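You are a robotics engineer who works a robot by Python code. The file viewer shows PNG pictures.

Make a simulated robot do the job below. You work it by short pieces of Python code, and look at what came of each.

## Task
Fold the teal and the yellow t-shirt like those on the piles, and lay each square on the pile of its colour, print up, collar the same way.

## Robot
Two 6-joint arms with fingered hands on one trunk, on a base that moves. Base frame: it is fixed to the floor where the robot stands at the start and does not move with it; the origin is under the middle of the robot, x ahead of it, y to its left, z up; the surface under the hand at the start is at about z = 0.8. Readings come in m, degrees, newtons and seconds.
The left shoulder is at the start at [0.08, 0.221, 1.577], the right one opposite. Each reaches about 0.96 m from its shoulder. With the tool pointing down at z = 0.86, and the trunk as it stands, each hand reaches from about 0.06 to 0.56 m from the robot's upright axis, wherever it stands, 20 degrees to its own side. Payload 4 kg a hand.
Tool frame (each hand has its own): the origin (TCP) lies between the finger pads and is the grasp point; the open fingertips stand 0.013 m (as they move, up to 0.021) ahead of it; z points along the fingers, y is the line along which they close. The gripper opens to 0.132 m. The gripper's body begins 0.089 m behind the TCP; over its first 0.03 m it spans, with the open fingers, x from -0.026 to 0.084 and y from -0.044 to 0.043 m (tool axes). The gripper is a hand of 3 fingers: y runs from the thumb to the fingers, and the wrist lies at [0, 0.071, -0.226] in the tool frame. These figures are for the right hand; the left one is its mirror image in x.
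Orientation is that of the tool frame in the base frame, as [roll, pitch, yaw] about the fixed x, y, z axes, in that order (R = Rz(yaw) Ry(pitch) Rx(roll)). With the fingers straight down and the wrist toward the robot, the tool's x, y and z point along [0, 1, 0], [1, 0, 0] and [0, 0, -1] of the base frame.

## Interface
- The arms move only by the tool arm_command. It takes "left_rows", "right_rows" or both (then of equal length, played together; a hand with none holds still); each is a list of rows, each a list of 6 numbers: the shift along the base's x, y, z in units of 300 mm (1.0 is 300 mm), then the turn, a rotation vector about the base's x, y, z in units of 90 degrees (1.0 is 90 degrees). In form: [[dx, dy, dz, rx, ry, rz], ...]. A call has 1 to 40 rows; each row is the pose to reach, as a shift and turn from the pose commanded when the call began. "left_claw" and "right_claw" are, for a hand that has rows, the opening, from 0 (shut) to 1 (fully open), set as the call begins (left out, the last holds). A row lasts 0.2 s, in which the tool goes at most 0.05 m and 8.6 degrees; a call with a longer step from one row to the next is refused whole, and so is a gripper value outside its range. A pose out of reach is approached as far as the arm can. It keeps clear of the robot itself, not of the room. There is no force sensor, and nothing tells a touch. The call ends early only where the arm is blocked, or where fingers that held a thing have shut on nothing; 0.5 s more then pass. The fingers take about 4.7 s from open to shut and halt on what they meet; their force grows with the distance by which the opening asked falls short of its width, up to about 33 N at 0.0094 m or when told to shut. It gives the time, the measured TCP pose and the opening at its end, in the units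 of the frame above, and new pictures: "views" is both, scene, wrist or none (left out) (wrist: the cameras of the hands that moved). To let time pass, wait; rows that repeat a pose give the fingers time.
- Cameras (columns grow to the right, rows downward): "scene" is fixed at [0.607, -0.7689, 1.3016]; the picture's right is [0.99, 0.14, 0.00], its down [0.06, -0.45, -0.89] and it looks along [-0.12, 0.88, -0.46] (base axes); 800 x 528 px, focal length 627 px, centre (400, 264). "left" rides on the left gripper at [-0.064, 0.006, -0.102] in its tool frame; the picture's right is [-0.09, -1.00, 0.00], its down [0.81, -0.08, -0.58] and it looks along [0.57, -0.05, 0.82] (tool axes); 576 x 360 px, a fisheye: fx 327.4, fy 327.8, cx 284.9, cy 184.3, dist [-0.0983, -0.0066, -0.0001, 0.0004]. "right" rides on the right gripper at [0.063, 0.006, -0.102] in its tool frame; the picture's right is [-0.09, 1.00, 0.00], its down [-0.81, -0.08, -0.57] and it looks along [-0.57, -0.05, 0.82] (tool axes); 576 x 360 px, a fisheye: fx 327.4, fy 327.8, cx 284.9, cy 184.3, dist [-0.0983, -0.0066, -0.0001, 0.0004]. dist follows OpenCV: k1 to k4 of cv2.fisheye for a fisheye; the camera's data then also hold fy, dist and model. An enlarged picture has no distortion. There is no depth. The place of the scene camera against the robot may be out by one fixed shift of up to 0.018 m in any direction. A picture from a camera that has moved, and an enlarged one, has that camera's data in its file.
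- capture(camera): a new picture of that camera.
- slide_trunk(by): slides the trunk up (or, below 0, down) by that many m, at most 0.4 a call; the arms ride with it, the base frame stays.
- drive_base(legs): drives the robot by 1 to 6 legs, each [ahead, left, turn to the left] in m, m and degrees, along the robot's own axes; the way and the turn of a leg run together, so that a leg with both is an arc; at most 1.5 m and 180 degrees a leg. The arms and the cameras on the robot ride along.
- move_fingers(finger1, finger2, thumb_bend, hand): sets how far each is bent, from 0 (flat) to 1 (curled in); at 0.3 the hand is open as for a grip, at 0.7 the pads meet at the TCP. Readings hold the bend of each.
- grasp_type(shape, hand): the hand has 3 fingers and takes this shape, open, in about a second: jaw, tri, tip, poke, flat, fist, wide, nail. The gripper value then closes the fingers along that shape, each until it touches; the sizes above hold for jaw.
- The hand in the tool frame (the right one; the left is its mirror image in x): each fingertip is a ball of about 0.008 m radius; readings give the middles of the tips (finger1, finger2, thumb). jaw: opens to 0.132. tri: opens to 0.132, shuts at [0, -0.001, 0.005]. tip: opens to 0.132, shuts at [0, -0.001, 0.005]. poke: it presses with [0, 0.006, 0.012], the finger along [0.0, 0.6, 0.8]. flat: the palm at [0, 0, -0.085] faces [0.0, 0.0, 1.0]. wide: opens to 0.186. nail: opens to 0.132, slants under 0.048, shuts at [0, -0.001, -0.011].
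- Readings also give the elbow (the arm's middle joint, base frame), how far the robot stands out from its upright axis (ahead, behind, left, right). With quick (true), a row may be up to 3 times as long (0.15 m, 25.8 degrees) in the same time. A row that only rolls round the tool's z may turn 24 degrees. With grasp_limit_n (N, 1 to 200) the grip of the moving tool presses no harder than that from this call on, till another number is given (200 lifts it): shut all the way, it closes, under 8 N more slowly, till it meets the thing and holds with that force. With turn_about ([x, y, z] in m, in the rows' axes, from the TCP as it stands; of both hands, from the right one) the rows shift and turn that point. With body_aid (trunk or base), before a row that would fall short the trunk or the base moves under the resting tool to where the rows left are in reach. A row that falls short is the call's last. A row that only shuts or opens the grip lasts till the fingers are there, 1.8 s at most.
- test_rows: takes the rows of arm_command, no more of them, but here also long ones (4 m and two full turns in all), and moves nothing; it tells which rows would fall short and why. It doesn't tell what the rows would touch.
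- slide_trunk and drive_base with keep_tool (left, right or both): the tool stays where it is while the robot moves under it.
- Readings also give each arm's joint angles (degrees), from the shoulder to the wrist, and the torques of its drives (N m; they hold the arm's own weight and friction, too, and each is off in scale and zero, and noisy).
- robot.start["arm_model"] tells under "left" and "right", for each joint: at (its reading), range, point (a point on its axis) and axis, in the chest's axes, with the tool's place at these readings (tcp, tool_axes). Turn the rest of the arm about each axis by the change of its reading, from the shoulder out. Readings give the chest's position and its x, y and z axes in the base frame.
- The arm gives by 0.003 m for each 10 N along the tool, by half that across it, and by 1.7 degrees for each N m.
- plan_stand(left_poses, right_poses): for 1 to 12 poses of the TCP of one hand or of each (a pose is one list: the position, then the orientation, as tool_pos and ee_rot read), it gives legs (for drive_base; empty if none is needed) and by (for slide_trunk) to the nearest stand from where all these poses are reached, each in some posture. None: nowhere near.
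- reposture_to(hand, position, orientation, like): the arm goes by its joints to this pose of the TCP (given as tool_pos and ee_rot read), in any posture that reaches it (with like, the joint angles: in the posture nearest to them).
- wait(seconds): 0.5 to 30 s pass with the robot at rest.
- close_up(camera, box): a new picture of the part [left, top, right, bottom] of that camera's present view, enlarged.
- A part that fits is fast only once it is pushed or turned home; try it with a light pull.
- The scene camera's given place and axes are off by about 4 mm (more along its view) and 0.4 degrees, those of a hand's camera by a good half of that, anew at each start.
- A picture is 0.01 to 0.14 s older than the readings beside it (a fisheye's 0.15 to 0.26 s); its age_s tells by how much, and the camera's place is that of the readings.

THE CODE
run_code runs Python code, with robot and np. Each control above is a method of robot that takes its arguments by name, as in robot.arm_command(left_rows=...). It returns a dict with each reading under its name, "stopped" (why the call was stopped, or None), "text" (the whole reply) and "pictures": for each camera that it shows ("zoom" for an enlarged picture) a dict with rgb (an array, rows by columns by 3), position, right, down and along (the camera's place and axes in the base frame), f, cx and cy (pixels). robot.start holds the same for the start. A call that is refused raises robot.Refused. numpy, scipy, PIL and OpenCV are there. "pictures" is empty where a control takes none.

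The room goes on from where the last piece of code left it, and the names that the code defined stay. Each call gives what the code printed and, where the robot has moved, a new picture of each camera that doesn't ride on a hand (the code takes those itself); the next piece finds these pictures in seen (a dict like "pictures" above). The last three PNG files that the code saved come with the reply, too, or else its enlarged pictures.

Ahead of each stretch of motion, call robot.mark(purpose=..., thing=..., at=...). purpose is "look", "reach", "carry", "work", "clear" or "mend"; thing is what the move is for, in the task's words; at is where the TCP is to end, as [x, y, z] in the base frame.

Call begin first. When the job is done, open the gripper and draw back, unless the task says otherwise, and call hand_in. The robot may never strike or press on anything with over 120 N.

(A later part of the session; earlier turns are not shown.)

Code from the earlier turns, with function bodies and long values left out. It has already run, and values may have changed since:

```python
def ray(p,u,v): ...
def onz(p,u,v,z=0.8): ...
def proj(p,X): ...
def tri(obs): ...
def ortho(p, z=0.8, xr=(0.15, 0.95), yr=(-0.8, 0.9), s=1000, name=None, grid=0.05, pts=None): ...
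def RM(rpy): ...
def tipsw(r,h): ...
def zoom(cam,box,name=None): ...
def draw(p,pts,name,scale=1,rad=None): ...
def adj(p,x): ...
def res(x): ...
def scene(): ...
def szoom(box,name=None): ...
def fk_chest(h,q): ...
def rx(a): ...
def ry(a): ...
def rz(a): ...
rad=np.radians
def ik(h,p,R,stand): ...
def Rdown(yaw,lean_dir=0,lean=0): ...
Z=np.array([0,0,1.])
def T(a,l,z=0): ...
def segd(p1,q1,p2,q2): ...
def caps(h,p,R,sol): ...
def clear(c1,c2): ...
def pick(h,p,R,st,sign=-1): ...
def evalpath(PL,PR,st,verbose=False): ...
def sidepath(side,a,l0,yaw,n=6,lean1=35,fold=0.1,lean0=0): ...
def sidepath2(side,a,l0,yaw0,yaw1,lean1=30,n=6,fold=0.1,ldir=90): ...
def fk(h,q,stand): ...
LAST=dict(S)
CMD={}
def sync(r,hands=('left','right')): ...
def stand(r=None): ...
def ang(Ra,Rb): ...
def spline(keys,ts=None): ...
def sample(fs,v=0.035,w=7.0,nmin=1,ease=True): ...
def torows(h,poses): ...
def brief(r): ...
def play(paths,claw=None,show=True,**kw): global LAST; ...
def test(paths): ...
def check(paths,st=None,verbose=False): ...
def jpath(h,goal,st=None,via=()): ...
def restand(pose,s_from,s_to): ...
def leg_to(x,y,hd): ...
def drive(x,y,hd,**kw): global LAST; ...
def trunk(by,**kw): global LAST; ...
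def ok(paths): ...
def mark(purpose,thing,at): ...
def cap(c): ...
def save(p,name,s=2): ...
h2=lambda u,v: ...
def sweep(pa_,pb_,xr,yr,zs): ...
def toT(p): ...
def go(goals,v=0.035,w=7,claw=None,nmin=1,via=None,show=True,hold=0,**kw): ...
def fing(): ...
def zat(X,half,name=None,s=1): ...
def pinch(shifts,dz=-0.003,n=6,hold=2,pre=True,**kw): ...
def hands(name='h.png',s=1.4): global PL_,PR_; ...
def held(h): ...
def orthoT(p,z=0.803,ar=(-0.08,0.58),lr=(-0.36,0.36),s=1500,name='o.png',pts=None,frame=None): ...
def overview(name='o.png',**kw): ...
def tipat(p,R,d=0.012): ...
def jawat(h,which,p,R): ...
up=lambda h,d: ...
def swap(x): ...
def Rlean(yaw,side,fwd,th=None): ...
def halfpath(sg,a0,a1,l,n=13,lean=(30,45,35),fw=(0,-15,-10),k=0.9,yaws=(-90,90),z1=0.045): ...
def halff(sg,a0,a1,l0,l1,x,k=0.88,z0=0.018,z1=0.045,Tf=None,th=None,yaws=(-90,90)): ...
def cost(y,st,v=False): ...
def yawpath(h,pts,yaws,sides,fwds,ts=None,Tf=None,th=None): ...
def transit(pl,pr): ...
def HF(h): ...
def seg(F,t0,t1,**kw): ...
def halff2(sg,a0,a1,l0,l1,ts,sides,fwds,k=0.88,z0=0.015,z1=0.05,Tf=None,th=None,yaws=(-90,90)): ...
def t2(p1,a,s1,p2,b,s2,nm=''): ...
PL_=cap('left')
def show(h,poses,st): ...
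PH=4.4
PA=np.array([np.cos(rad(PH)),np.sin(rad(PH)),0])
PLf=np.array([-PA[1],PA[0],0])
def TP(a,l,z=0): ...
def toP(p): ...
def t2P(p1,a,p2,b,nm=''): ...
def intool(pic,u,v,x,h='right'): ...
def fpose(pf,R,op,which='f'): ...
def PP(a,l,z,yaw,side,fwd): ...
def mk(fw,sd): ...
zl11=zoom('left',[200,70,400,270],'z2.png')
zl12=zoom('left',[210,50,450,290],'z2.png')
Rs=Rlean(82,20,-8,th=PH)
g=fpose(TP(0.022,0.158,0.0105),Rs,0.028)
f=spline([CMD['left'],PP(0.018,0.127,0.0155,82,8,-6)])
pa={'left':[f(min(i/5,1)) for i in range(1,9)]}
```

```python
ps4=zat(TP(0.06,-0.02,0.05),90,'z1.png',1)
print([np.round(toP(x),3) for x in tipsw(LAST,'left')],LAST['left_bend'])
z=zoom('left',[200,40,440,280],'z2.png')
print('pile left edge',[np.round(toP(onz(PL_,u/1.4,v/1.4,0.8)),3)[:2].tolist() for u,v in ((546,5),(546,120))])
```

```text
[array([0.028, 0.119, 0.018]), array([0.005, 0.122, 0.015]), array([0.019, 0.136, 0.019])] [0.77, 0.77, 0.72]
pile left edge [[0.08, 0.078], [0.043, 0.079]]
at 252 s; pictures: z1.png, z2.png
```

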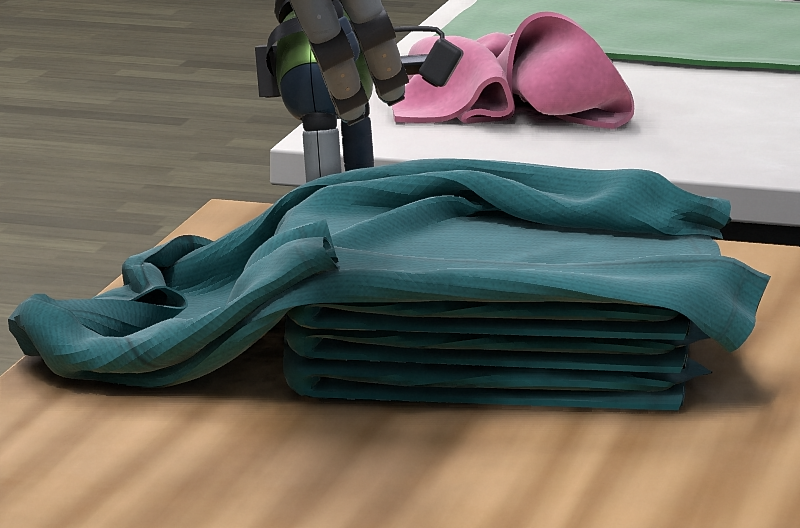

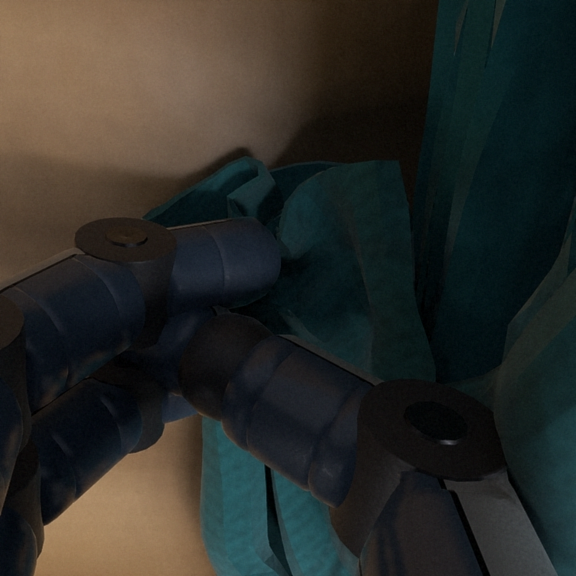

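```python
pl,Rl=CMD['left']
st=(*stand()[:3],1.56)
for yaw,side,fwd in ((30,12,0),(40,14,0),(50,14,0),(30,18,-4)):
    print(yaw,[evalpath([PP(0.03,0.125,z,yaw,side,fwd)],None,s)[0] for s in (stand(),st) for z in (0.014,0.07)])
```

```text
30 [np.float64(-5.3), np.float64(-13.1), np.float64(8.9), np.float64(-0.2)]
40 [np.float64(-2.5), np.float64(-9.7), np.float64(10.8), np.float64(2.2)]
50 [np.float64(1.3), np.float64(-5.4), np.float64(13.7), np.float64(5.7)]
30 [np.float64(-3.6), np.float64(-11.2), np.float64(10.1), np.float64(1.3)]
at 252 s; pictures: none, as the robot has not moved
```

```python
go({'left':PP(0.018,0.15,0.055,80,18,-8)},v=0.015,via={'left':[PP(0.018,0.14,0.022,82,12,-7)]})
print(held('left')); hands()
```

```text
t 254.1 stopped None base [0.0893, 0.7806, 4.7] chest z 1.4698
  left [0.4372, 0.9771, 0.8551] [-163.9, 10.6, 176.0] w 0.0 err mm [-1.2, 0.2, 0.1] 0.5 q [17.2, -14.7, 0.0, 103.0, 54.8, -104.7, 65.2]
  right [0.4711, 0.7084, 0.9896] [-164.9, -23.8, 16.2] w 0.0357 err mm [-0.0, -0.3, -0.4] 0.4 q [4.8, -20.2, 0.0, 127.8, 59.8, -99.4, 76.5]
-0.01
at 254 s; pictures: scene, h.png
```

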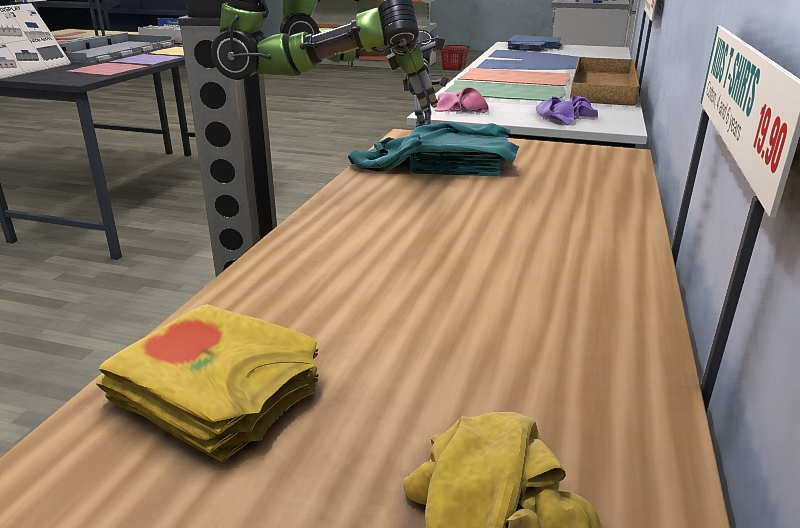

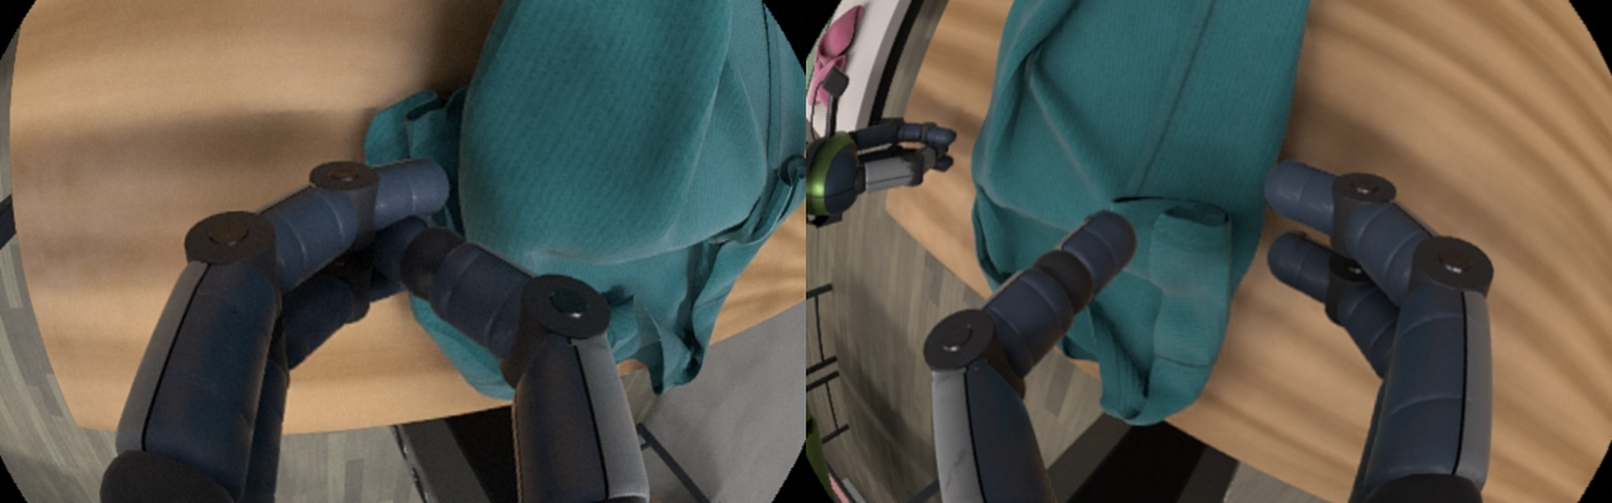

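```python
mark('mend','teal t-shirt: hem',TP(0.228,-0.11,0.135))
trunk(0.05)
fl=yawpath('left',[CMD['left'][0],TP(0.08,0.135,0.165),TP(0.165,0.095,0.165),TP(0.222,0.068,0.14)],[80,65,45,30],[18,22,25,26],[-8,-18,-18,-13],th=PH)
fr=yawpath('right',[CMD['right'][0],TP(0.13,-0.118,0.20),TP(0.228,-0.11,0.135)],[-75,-52,-30],[-20,-23,-26],[-20,-20,-13],th=PH)
pa=sample({'right':fr,'left':fl},0.03,7)
print(len(pa['left']),check(pa)); assert ok(pa)
play(pa,claw={'left':0.036,'right':0.036})
hands(); ps4=zat(TP(0.2,-0.03,0.06),45,'z1.png',1)
zl13=zoom('left',[170,20,470,320],'z2.png'); zr13=zoom('right',[110,20,410,320],'z3.png')
```

```text
t 255.8 stopped None base [0.0893, 0.7806, 4.7] chest z 1.5194
  left [0.4378, 0.9774, 0.905] [-164.0, 10.5, 176.0] w 0.0 err mm [0.0, 0.0, 0.0] 0.0 q [17.2, -14.6, 0.0, 103.0, 54.8, -104.8, 65.3]
  right [0.4709, 0.7085, 1.0394] [-164.9, -23.8, 16.2] w 0.0357 err mm [0.0, 0.0, 0.0] 0.0 q [4.8, -20.3, 0.0, 127.9, 59.8, -99.4, 76.6]
10 (np.float64(2.4), np.float64(0.108), np.float64(10.9))
t 259.1 stopped None base [0.0893, 0.7806, 4.7] chest z 1.5194
  left [0.648, 0.9099, 0.94] [-177.8, 29.1, 125.0] w 0.0353 err mm [-0.1, -0.9, -0.0] 0.3 q [-0.2, 19.4, 0.0, 70.0, 44.9, -112.8, 28.2]
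  right [0.6692, 0.734, 0.9345] [-178.3, -29.2, 63.9] w 0.0357 err mm [1.4, 0.2, -0.5] 0.3 q [0.5, 20.0, 0.0, 68.2, 44.4, -111.4, 27.2]
at 259 s; pictures: scene, z1.png, z2.png, z3.png
```

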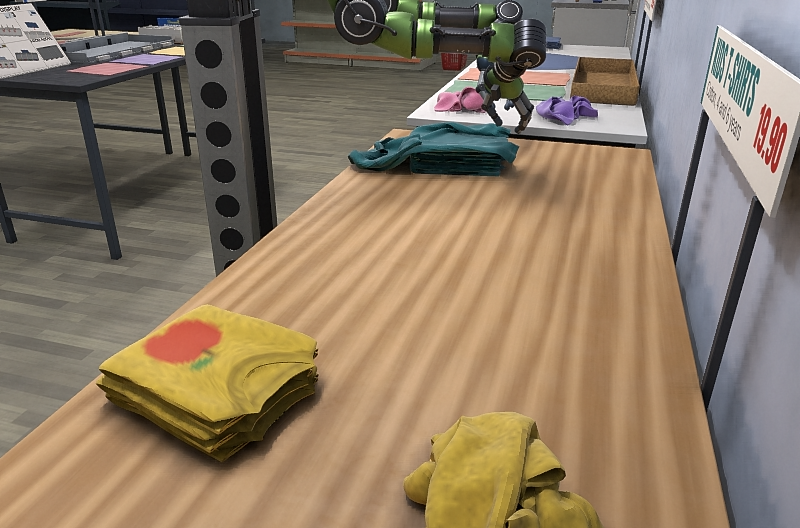

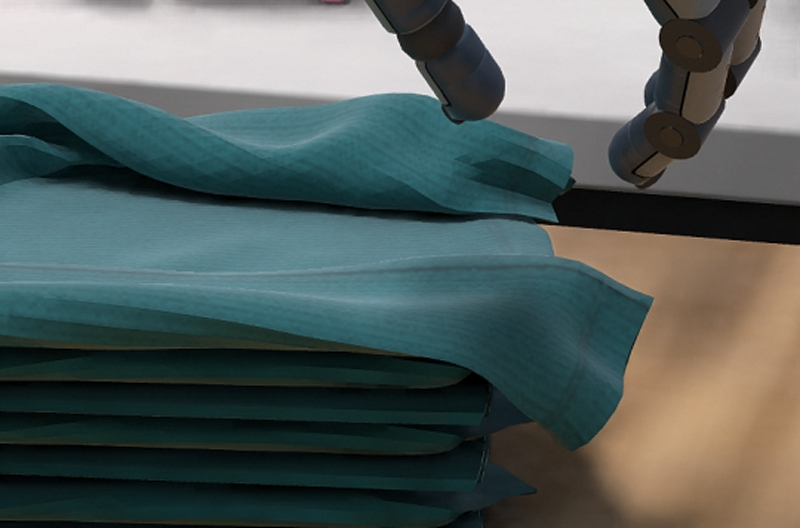

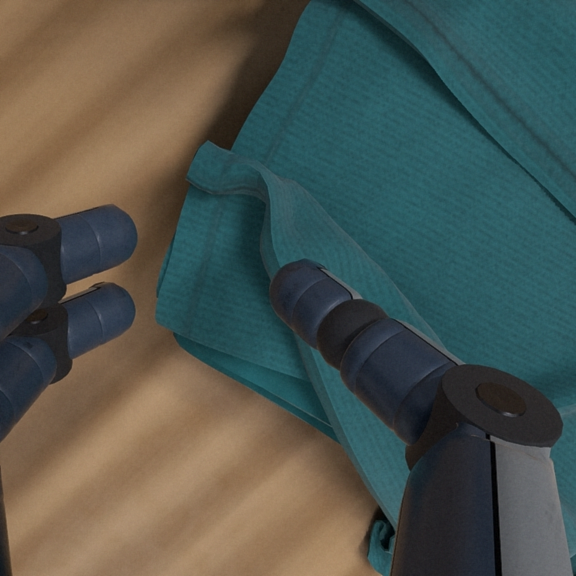

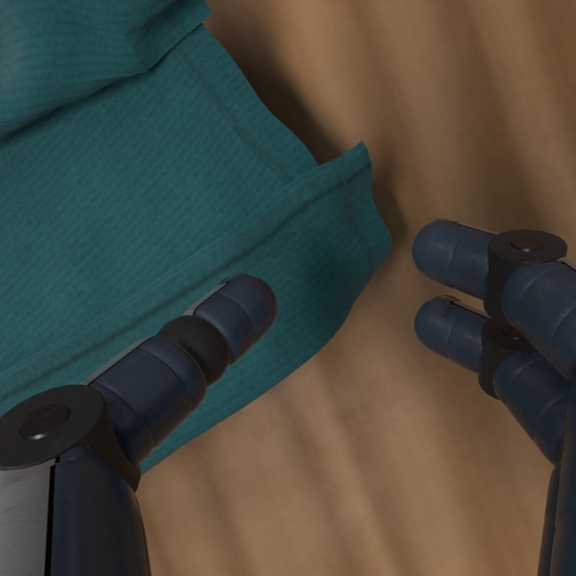

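```python
t2P(zr13,(363,141),ps4,(653,298),'R seam corner')
t2P(zr13,(390,250),ps4,(578,450),'R fold corner')
t2P(zr13,(300,175),ps4,(580,260),'R seam at stitch')
t2P(zr13,(318,166),ps4,(553,255),'hem under')
t2P(zl13,(207,141),ps4,(557,222),'L corner')
t2P(zl13,(207,141),zr13,(211,15),'L corner')
t2P(zl13,(186,180),ps4,(574,147),'L ridge end')
t2P(zl13,(268,200),ps4,(400,95),'L ridge top')
t2P(zl13,(156,322),PR_,(0,0),'x') if False else None
for q in ((156,322),(175,338),(280,180),(400,290),(262,250),(305,370)):
    print(q,[np.round(toP(onz(zl13,*q,z)),3)[:2].tolist() for z in (0.86,0.875,0.89)])
hands()
```

```text
R seam corner [ 0.265 -0.063  0.062] [0.0026 0.0026]
R fold corner [ 0.247 -0.103  0.03 ] [0.0015 0.0015]
R seam at stitch [ 0.24  -0.063  0.073] [0.0057 0.0057]
hem under [ 0.24  -0.063  0.074] [0.0018 0.0018]
L corner [0.249 0.013 0.062] [0.0013 0.0013]
L corner [0.245 0.012 0.06 ] [0.0049 0.0049]
L ridge end [0.25  0.034 0.078] [0.0028 0.0028]
L ridge top [0.209 0.026 0.094] [0.009 0.009]
(156, 322) [[0.226, 0.087], [0.226, 0.086], [0.227, 0.084]]
(175, 338) [[0.215, 0.088], [0.216, 0.087], [0.218, 0.085]]
(280, 180) [[0.216, 0.007], [0.217, 0.012], [0.218, 0.016]]
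(400, 290) [[0.144, 0.015], [0.15, 0.019], [0.157, 0.023]]
(262, 250) [[0.205, 0.036], [0.207, 0.038], [0.21, 0.041]]
(305, 370) [[0.159, 0.068], [0.164, 0.068], [0.17, 0.068]]
at 259 s; pictures: h.png
```

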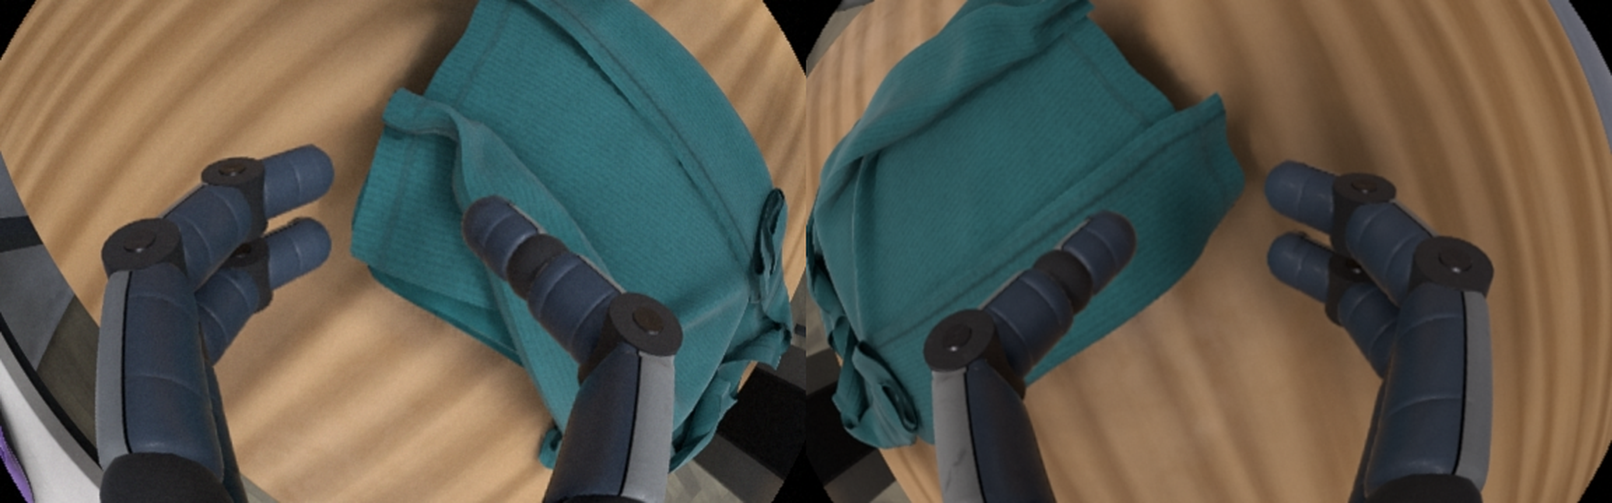

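```python
gl=PP(0.233,0.029,0.0835,90,4,-12); gr=PP(0.25,-0.125,0.11,-88,-22,-13)
fl=yawpath('left',[CMD['left'][0],TP(0.228,0.04,0.125),TP(0.231,0.031,0.102),gl[0]],[30,75,90,90],[26,12,5,4],[-13,-13,-12,-12],ts=[0,0.55,0.8,1],th=PH)
fr=yawpath('right',[CMD['right'][0],gr[0]],[-30,-88],[-26,-22],[-13,-13],th=PH)
pa=sample({'right':fr,'left':fl},0.02,7)
print(len(pa['left']),check(pa)); assert ok(pa)
mark('mend','teal t-shirt: hem corners',gl[0])
play(pa,claw={'left':0.034,'right':0.028})
hands(); ps4=zat(TP(0.2,-0.03,0.06),45,'z1.png',1)
```

```text
12 (np.float64(3.6), np.float64(0.084), np.float64(7.2))
t 262.0 stopped None base [0.0893, 0.7806, 4.7] chest z 1.5194
  left [0.6616, 0.8719, 0.8842] [-175.6, 12.0, -175.3] w 0.0338 err mm [-0.5, -0.9, 0.7] 0.4 q [-10.8, 13.2, 0.0, 72.5, 44.3, -70.9, 86.2]
  right [0.6921, 0.7208, 0.9093] [-158.0, -13.5, 3.7] w 0.0277 err mm [1.2, 0.3, -0.7] 0.1 q [4.3, 15.6, 0.0, 67.2, 63.4, -83.3, 70.0]
at 262 s; pictures: scene, h.png, z1.png
```

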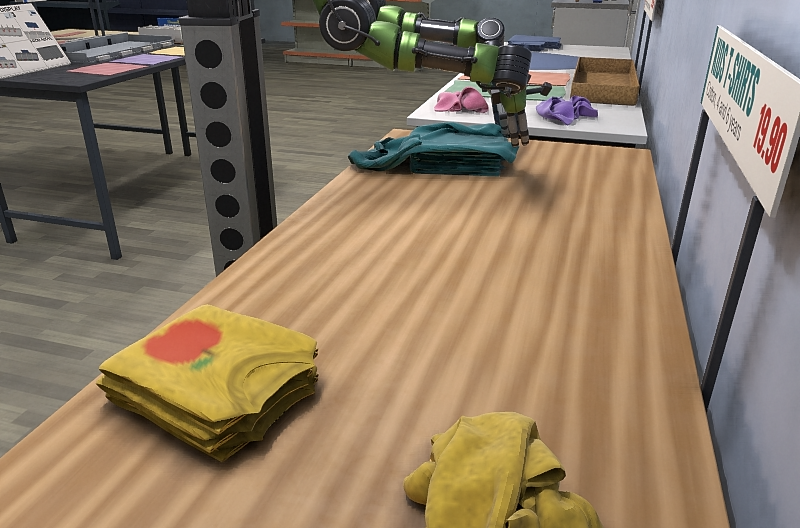

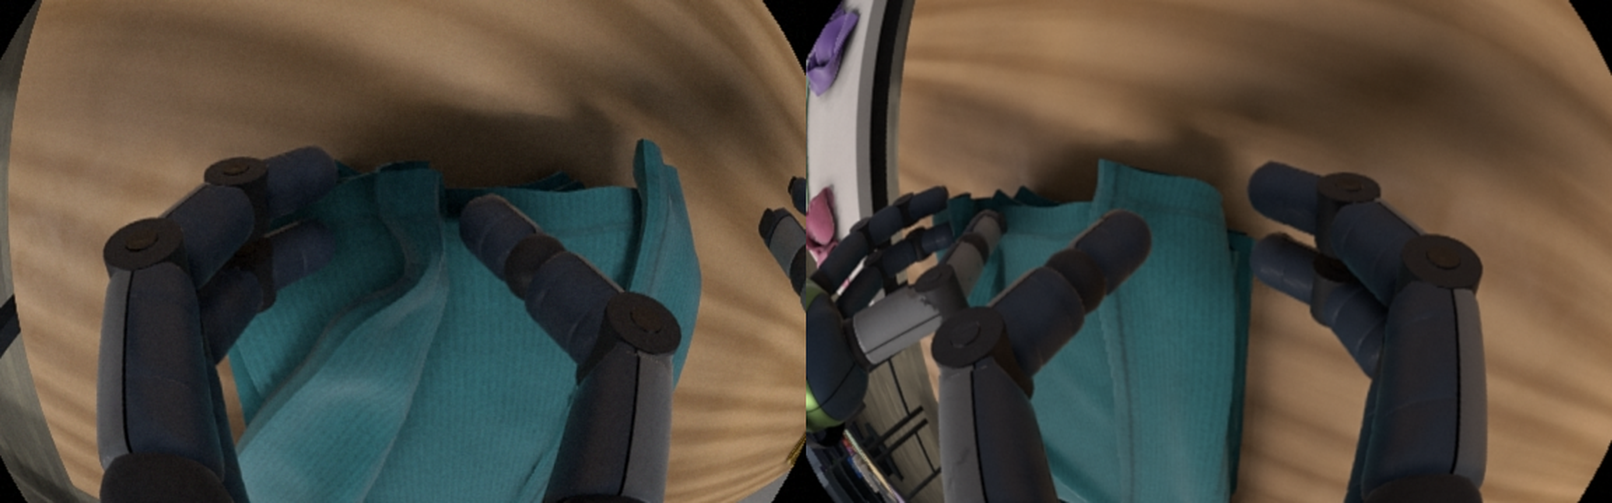

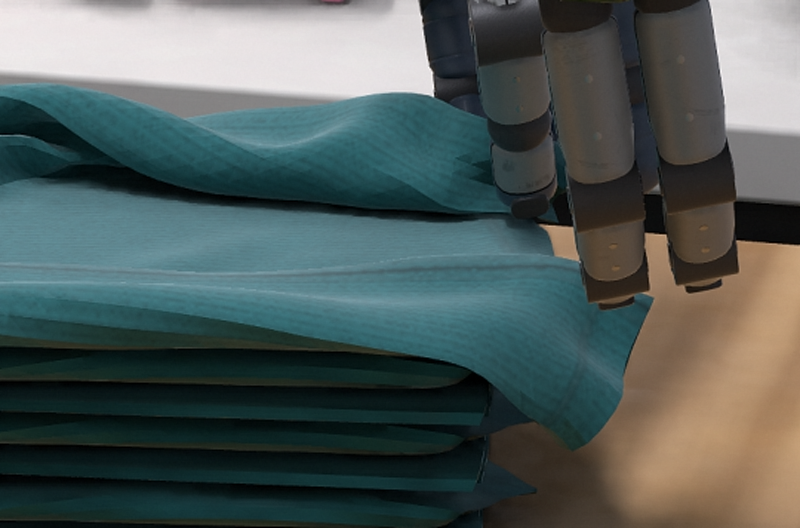

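```python
pinch({'left':-PA*0.004},dz=-0.003,n=3,hold=5)
print(held('left'),LAST['left_bend']); hands()
```

```text
t 264.1 stopped None base [0.0893, 0.7805, 4.7] chest z 1.5194
  left [0.6583, 0.8719, 0.8812] [-175.6, 12.1, -175.4] w 0.0 err mm [0.2, -0.6, 0.7] 0.5 q [-10.8, 12.8, 0.0, 72.7, 44.4, -70.6, 85.9]
  right [0.6922, 0.7208, 0.9098] [-158.0, -13.6, 3.8] w 0.0277 err mm [1.3, 0.3, -0.2] 0.2 q [4.3, 15.6, 0.0, 67.3, 63.4, -83.3, 70.0]
0.0129 [0.7, 0.69, 0.7]
at 264 s; pictures: scene, h.png
```

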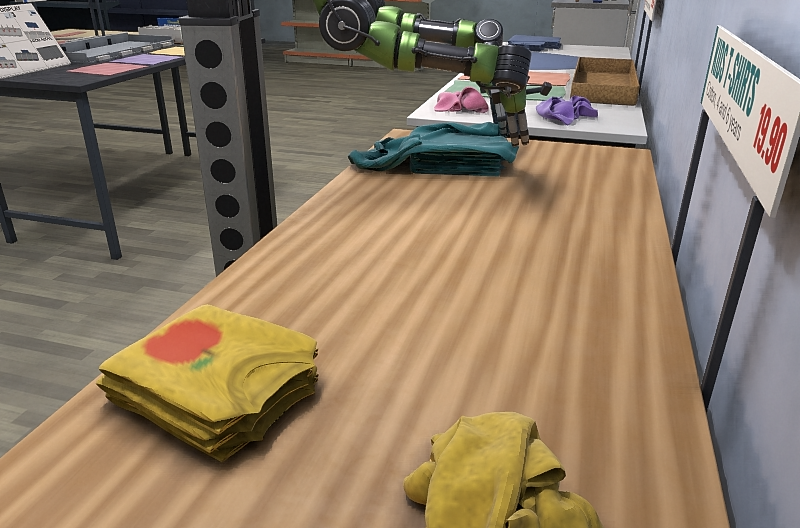

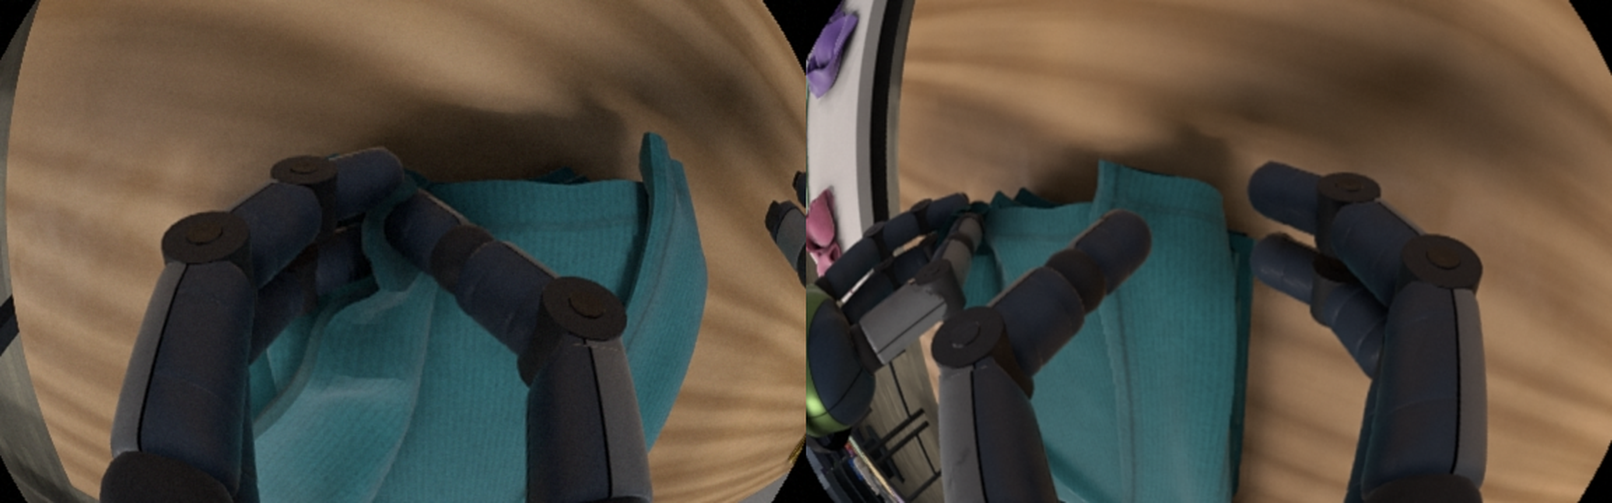

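```python
gr=fpose(TP(0.253,-0.047,0.0625),Rlean(-90,-5,-12,th=PH),0.028,'t'); print(np.round(toP(gr[0]),3),[np.round(toP(gr[0]+gr[1]@[x,0.022,0.005]),3).tolist() for x in (-0.012,0.012)])
fl=yawpath('left',[CMD['left'][0],TP(0.226,0.06,0.115),TP(0.224,0.09,0.125),TP(0.224,0.09,0.125)],[90,90,90,90],[4,18,26,26],[-12,-13,-14,-14],ts=[0,0.3,0.6,1],th=PH)
fr=yawpath('right',[CMD['right'][0],TP(0.252,-0.085,0.105),gr[0]+Z*0.02,gr[0]],[-88,-90,-90,-90],[-22,-12,-6,-5],[-13,-12,-12,-12],ts=[0,0.45,0.75,1],th=PH)
pa=sample({'right':fr,'left':fl},0.018,6)
print(len(pa['left']),check(pa)); assert ok(pa)
play(pa); print(held('left'))
hands(); ps4=zat(TP(0.2,-0.03,0.06),45,'z1.png',1)
```

```text
[ 0.252 -0.07   0.064] [[0.242, -0.092, 0.055], [0.265, -0.092, 0.06]]
8 (np.float64(29.3), np.float64(0.086), np.float64(5.4))
t 267.3 stopped None base [0.0893, 0.7806, 4.7] chest z 1.5194
  left [0.6484, 0.9328, 0.9249] [-153.2, 13.4, -172.1] w 0.0 err mm [-0.0, -0.1, -0.1] 0.4 q [6.4, 10.8, 0.0, 74.3, 67.7, -86.0, 71.7]
  right [0.6905, 0.7756, 0.8645] [-175.0, -12.3, 3.8] w 0.0277 err mm [1.5, 0.3, 0.1] 0.3 q [-9.5, 17.1, 0.0, 63.6, 46.4, -67.3, 81.8]
0.0129
at 267 s; pictures: scene, h.png, z1.png
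```

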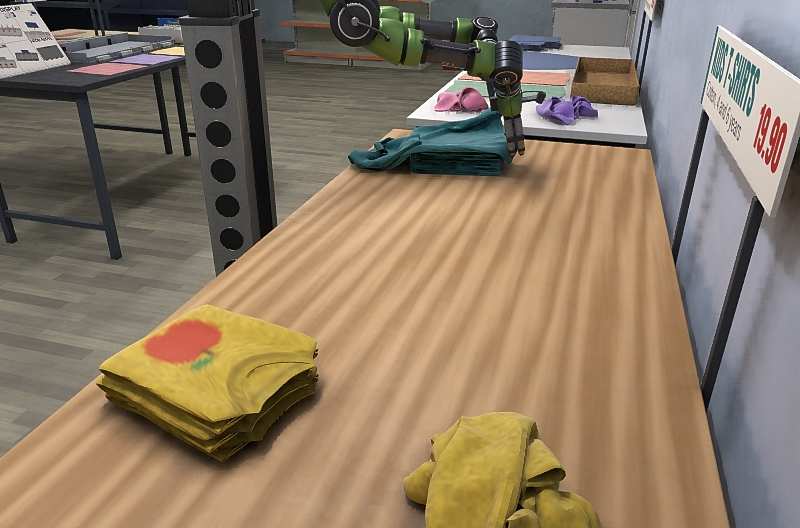

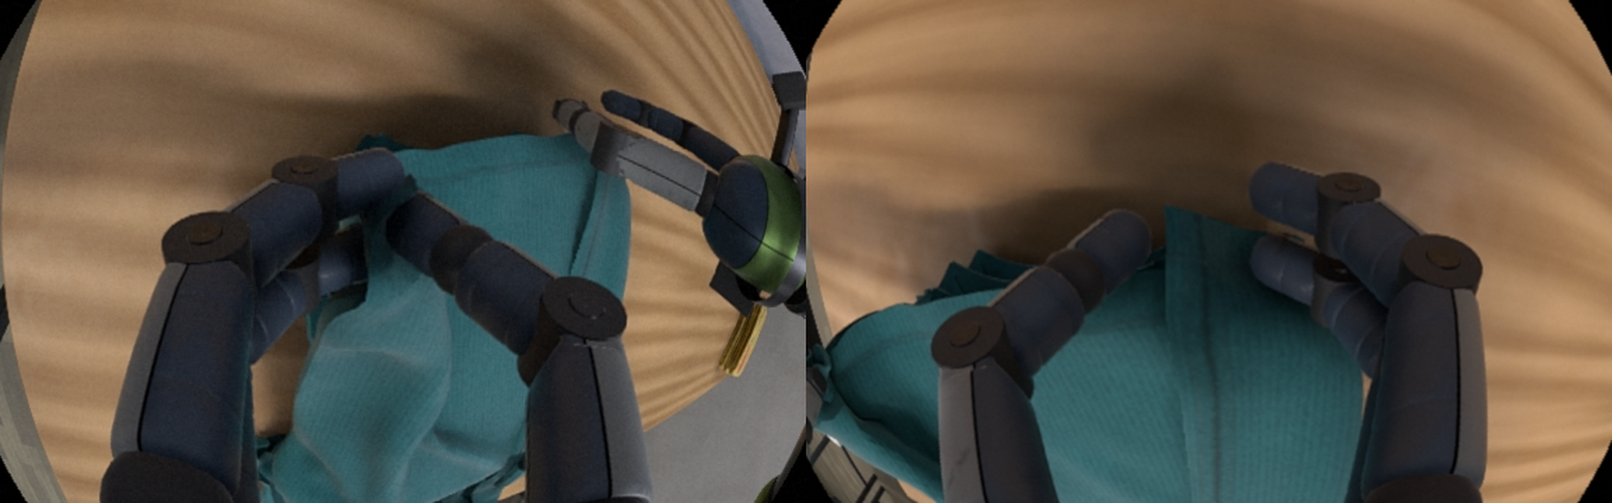

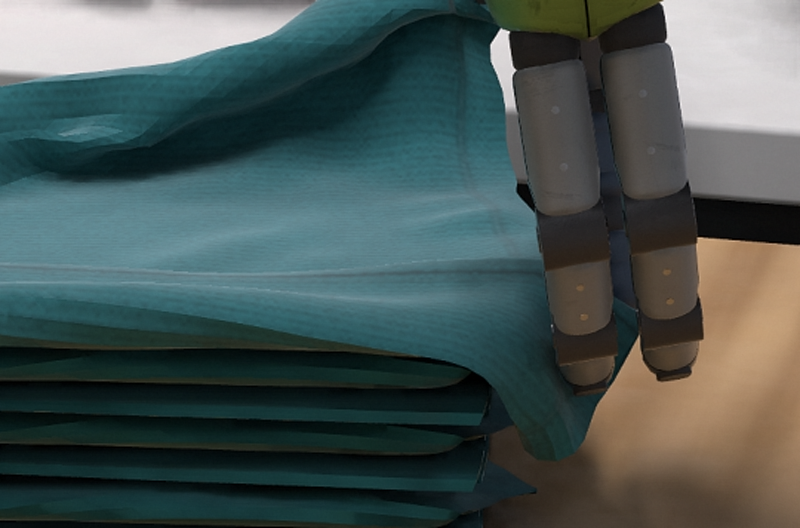

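```python
t2P(PR_,((1166-806)/1.4,205/1.4),ps4,(637,310),'corner')
gr=fpose(TP(0.251,-0.049,0.053),Rlean(-90,9,-12,th=PH),0.028,'t'); print(np.round(toP(gr[0]),3),[np.round(toP(gr[0]+gr[1]@[x,0.022,0.005]),3).tolist() for x in (-0.012,0.012)],evalpath([CMD['left']],[gr],stand()))
go({'right':gr},v=0.01,w=5)
hands(); z=zoom('right',[170,70,370,270],'z2.png')
```

```text
corner [ 0.262 -0.06   0.058] [0.0018 0.0018]
[ 0.25  -0.071  0.06 ] [[0.239, -0.094, 0.056], [0.262, -0.093, 0.062]] (np.float64(29.3), np.float64(0.062), 0)
t 269.5 stopped None base [0.0893, 0.7806, 4.7] chest z 1.5194
  left [0.6484, 0.9329, 0.9247] [-153.2, 13.4, -172.1] w 0.0 err mm [-0.0, -0.0, -0.3] 0.4 q [6.4, 10.8, 0.0, 74.2, 67.7, -85.9, 71.7]
  right [0.6873, 0.7748, 0.8606] [170.8, -12.3, 5.3] w 0.0277 err mm [0.8, 0.5, 0.2] 0.4 q [-16.0, 17.8, 0.0, 64.5, 29.4, -64.8, 93.4]
at 270 s; pictures: scene, h.png, z2.png
```

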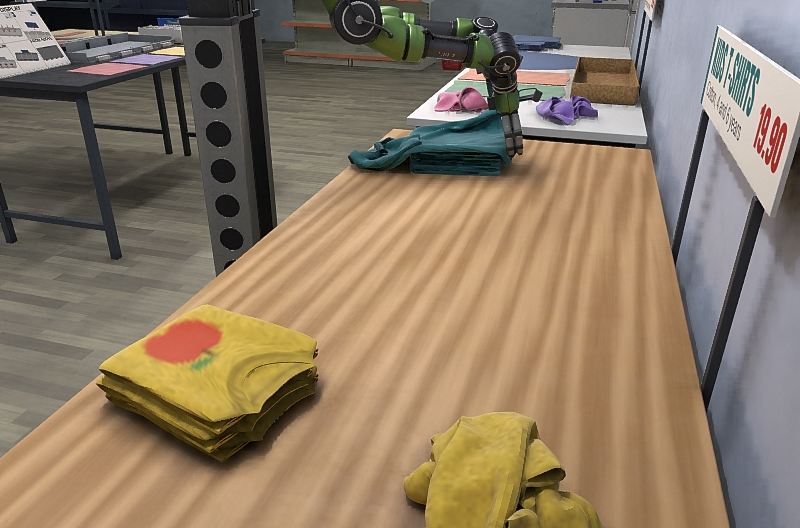

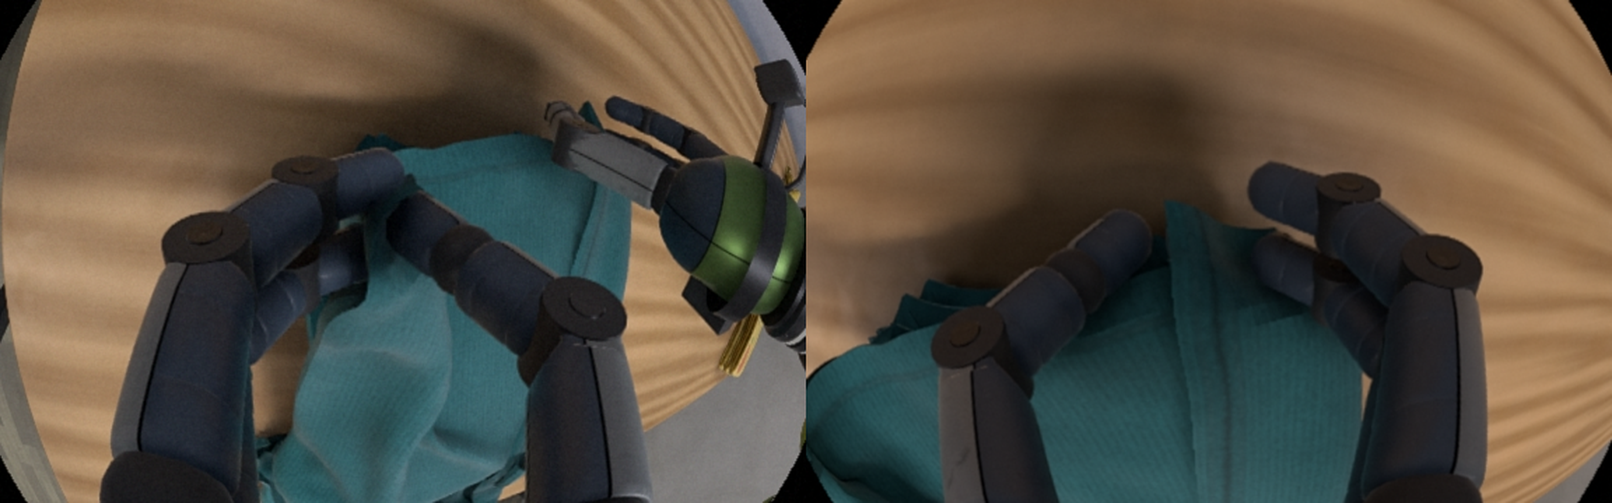

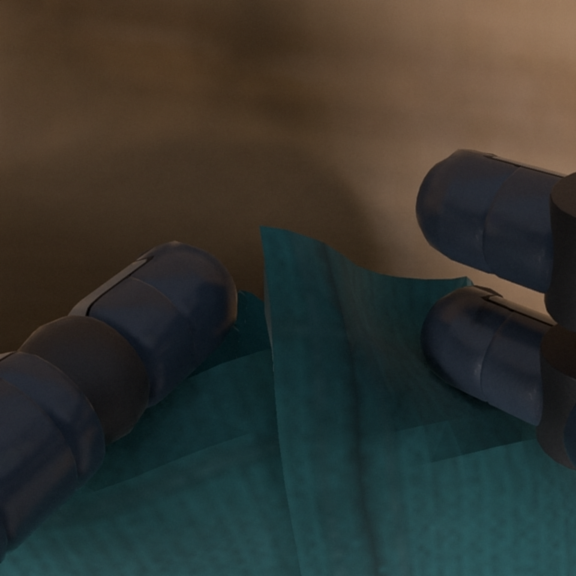

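```python
pinch({'right':-PA*0.002+PLf*0.002},dz=0.0,n=3,hold=4)
print(held('right'),LAST['right_bend']); hands()
```

```text
t 272.6 stopped None base [0.0893, 0.7806, 4.7] chest z 1.5194
  left [0.6485, 0.9328, 0.9247] [-153.2, 13.4, -172.1] w 0.0 err mm [0.1, -0.1, -0.3] 0.4 q [6.4, 10.8, 0.0, 74.3, 67.7, -85.9, 71.7]
  right [0.6854, 0.7766, 0.8602] [170.8, -12.3, 5.4] w 0.0 err mm [1.0, 0.5, -0.2] 0.4 q [-16.3, 17.6, 0.0, 64.7, 29.3, -64.7, 93.6]
0.0095 [0.71, 0.7, 0.7]
at 273 s; pictures: scene, h.png
```

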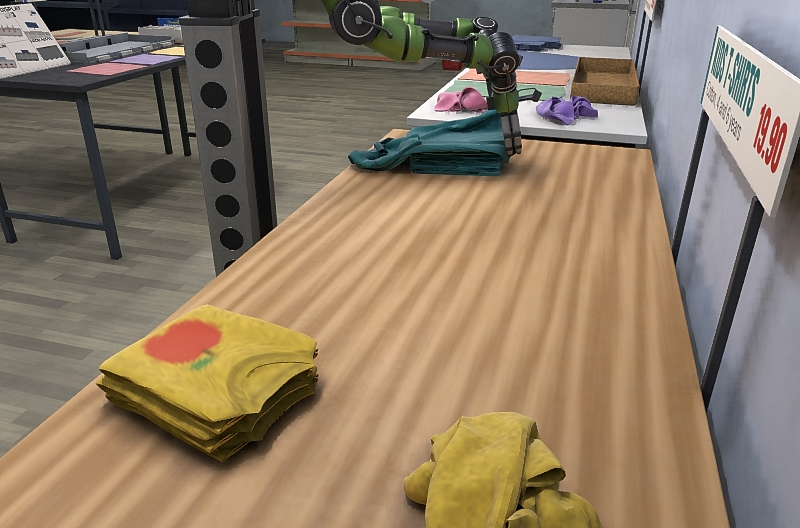

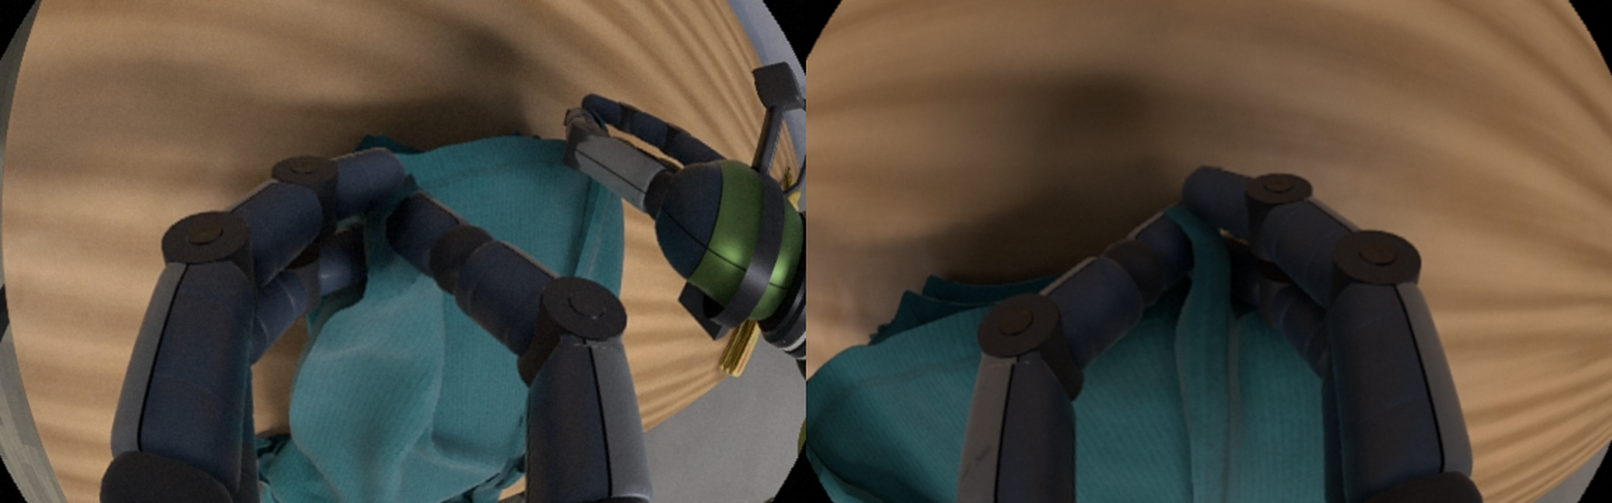

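```python
p=cap('scene')
for nm,uv in (('black table leg',(115,258)),('leg2',(8,243)),('leg3',(165,153)),('leg4',(188,155))): print(nm,np.round(onz(p,*uv,0.0),2))
print('top corner',np.round(onz(p,88,92,0.8),2),np.round(onz(p,185,57,0.8),2))
st=(0,0,0,1.58)
def RB(h,x,y,z,yaw,side,fwd):
    s=1 if h=='left' else -1
    return (np.array([x,s*y,z]),Rlean(s*yaw,s*side,fwd,th=0))
for z in (1.40,1.30,1.15,1.0,0.92):
    row=[]
    for x in (0.26,0.32,0.38,0.45):
        best=max(((evalpath([RB('left',x,0.145,z,yaw,sd,fw)],None,st)[0],yaw,sd,fw) for yaw in (70,90) for sd in (20,35,50) for fw in (-20,-35,-50,-65)))
        row.append((x,float(best[0]),*best[1:]))
    print(z,row)
```

```text
black table leg [-1.06  1.64  0.  ]
leg2 [-1.66  1.71  0.  ]
leg3 [-1.6   3.22  0.  ]
leg4 [-1.42  3.2   0.  ]
top corner [-0.9   1.48  0.8 ] [-0.9   2.32  0.8 ]
1.4 [(0.26, -9.6, 90, 50, -65), (0.32, -2.7, 70, 50, -20), (0.38, 5.8, 70, 50, -20), (0.45, 13.7, 90, 50, -20)]
1.3 [(0.26, -7.0, 90, 50, -20), (0.32, 2.7, 90, 50, -20), (0.38, 11.9, 90, 50, -65), (0.45, 18.6, 90, 50, -65)]
1.15 [(0.26, 1.2, 90, 20, -35), (0.32, 15.3, 90, 20, -65), (0.38, 19.2, 90, 20, -65), (0.45, 28.5, 90, 35, -65)]
1.0 [(0.26, 13.9, 90, 20, -20), (0.32, 25.1, 90, 20, -35), (0.38, 33.7, 90, 20, -50), (0.45, 41.8, 90, 20, -65)]
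0.92 [(0.26, 19.9, 90, 20, -20), (0.32, 29.7, 70, 20, -50), (0.38, 39.3, 70, 20, -65), (0.45, 46.5, 70, 20, -65)]
at 273 s; pictures: none, as the robot has not moved
```

```python
fl=yawpath('left',[CMD['left'][0],TP(0.215,0.112,0.175),TP(0.15,0.12,0.29),TP(0.045,0.12,0.37)],[90,90,90,90],[26,28,26,24],[-14,-22,-42,-58],ts=[0,0.3,0.65,1],th=PH)
fr=yawpath('right',[CMD['right'][0],TP(0.24,-0.085,0.11),TP(0.22,-0.125,0.175),TP(0.15,-0.15,0.29),TP(0.045,-0.155,0.37)],[-90,-90,-90,-90,-90],[9,-6,-22,-26,-24],[-12,-15,-22,-42,-58],ts=[0,0.14,0.3,0.65,1],th=PH)
pa=sample({'right':fr,'left':fl},0.035,7)
print(len(pa['left']),check(pa)); assert ok(pa)
mark('mend','teal t-shirt: lift it off the pile to refold it',pa['right'][-1][0])
play(pa); print(held('left'),held('right'))
hands(); ps4=zat(TP(0.03,-0.03,0.18),120,'z1.png',1)
```

```text
14 (np.float64(5.2), np.float64(0.075), np.float64(8.4))
left hand would fall short: row 12, 13, 14 (row 12: the arm would meet the robot's body; short by 0.017 m and 2.0 degrees; the last pose is in reach with the trunk moved by -0.55 m; with body_aid the robot looks for a place from which the rows are in reach)
right hand would fall short: row 12, 13, 14 (row 12: the arm would meet the robot's body; short by 0.016 m and 2.0 degrees; the last pose is in reach with the trunk moved by -0.55 m; with body_aid the robot looks for a place from which the rows are in reach)
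left fingertips at the last pose, as now bent (base frame): [[0.48, 0.956, 1.175], [0.466, 0.954, 1.155], [0.47, 0.944, 1.17]]
right fingertips at the last pose, as now bent (base frame): [[0.502, 0.672, 1.176], [0.49, 0.674, 1.155], [0.492, 0.682, 1.17]]
Traceback (most recent call last):
  File "code141", line 4, in <module>
    print(len(pa['left']),check(pa)); assert ok(pa)
                                             ~~^^^^
AssertionError
at 273 s; pictures: scene
```

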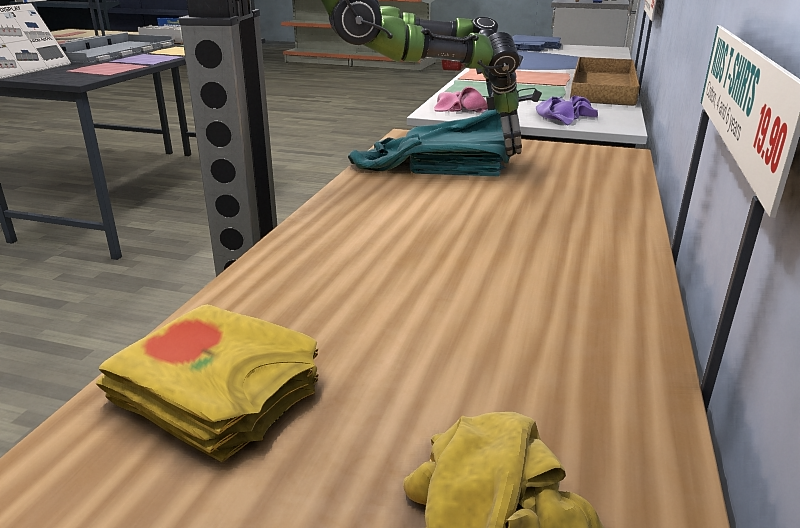

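```python
fl=yawpath('left',[CMD['left'][0],TP(0.215,0.112,0.17),TP(0.17,0.12,0.25),TP(0.105,0.12,0.305)],[90,90,90,90],[26,27,24,20],[-14,-22,-38,-50],ts=[0,0.35,0.7,1],th=PH)
fr=yawpath('right',[CMD['right'][0],TP(0.24,-0.085,0.11),TP(0.22,-0.125,0.17),TP(0.17,-0.15,0.25),TP(0.105,-0.155,0.305)],[-90,-90,-90,-90,-90],[9,-6,-20,-23,-20],[-12,-15,-22,-38,-50],ts=[0,0.17,0.35,0.7,1],th=PH)
pa=sample({'right':fr,'left':fl},0.035,7)
print(len(pa['left']),check(pa)); assert ok(pa)
mark('mend','teal t-shirt: lift it off the pile to refold it',pa['right'][-1][0])
play(pa); print(held('left'),held('right'))
hands(); ps4=zat(TP(0.03,-0.03,0.15),120,'z1.png',1)
```

```text
11 (np.float64(16.6), np.float64(0.075), np.float64(9.5))
t 275.4 stopped None base [0.0893, 0.7806, 4.7] chest z 1.5194
  left [0.5273, 0.9527, 1.1054] [-152.8, 48.5, -163.2] w 0.0 err mm [-0.2, -1.0, 0.4] 0.2 q [13.9, -24.1, 0.0, 129.7, 71.1, -79.4, 58.6]
  right [0.5493, 0.6795, 1.1057] [-152.9, -48.7, -8.2] w 0.0 err mm [0.7, -0.0, 0.7] 0.2 q [12.8, -24.8, 0.0, 130.2, 70.5, -77.5, 58.8]
0.0129 0.0096
at 276 s; pictures: scene, h.png, z1.png
```

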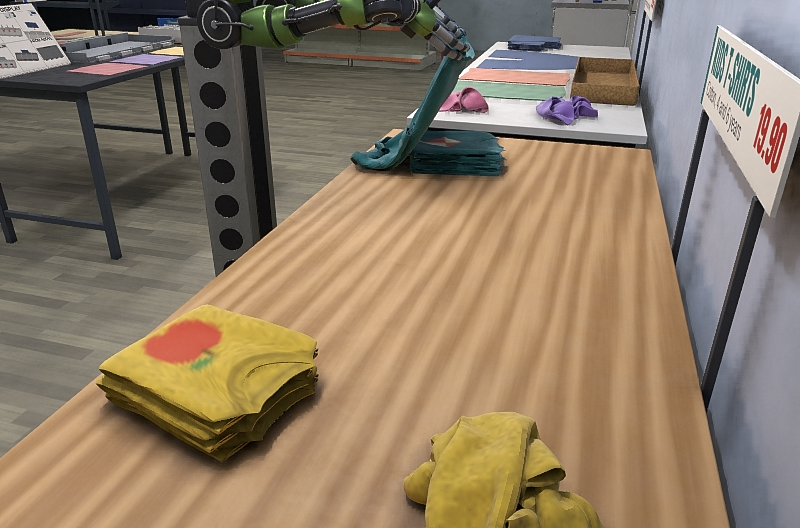

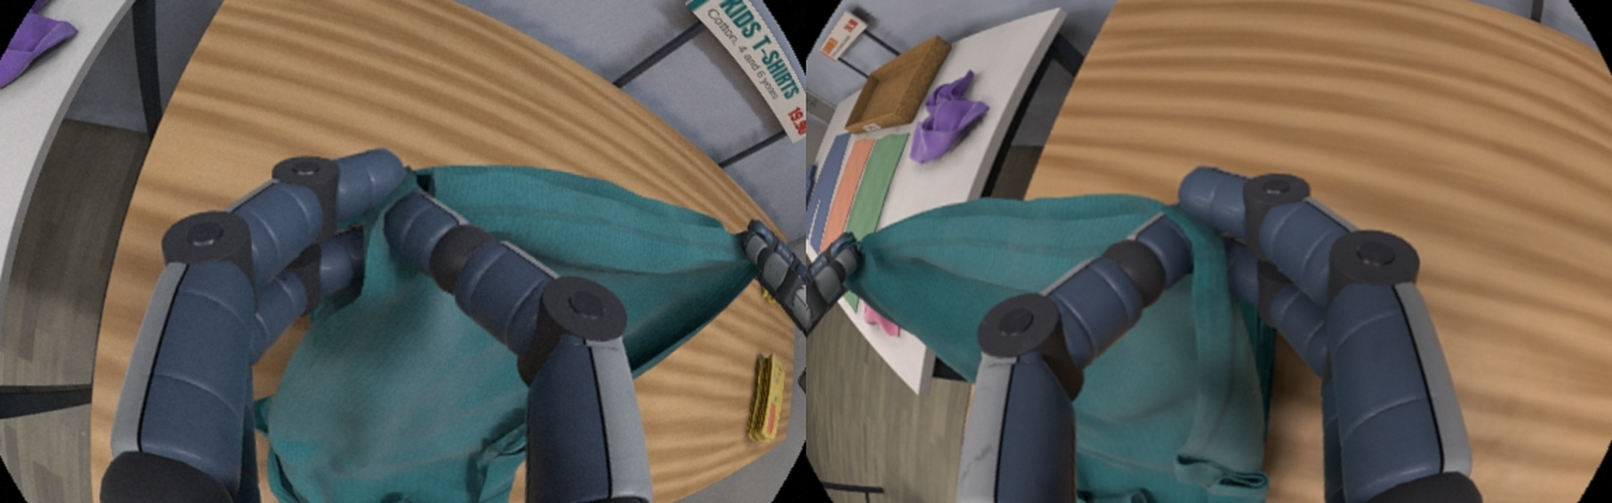

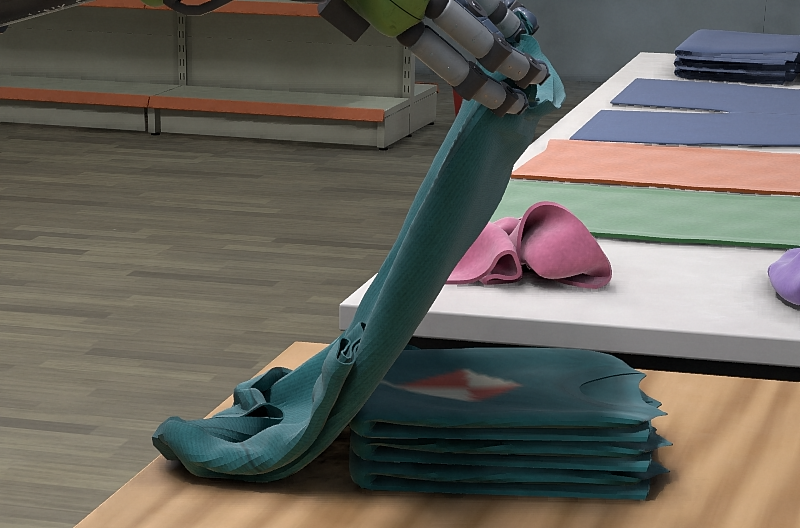

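```python
x0,y0,h0,_=stand()
tg=T(-0.55,0.10,0); mid=np.array([x0,y0])-0.31*np.array([np.cos(rad(h0)),np.sin(rad(h0))])
print(tg,mid,np.round(toT(np.r_[mid,0.8]),3))
```

```text
[-0.2738705   0.46231707  0.8       ] [-0.21965759  0.75519906] [-0.539  0.398  0.   ]
at 276 s; pictures: none, as the robot has not moved
```

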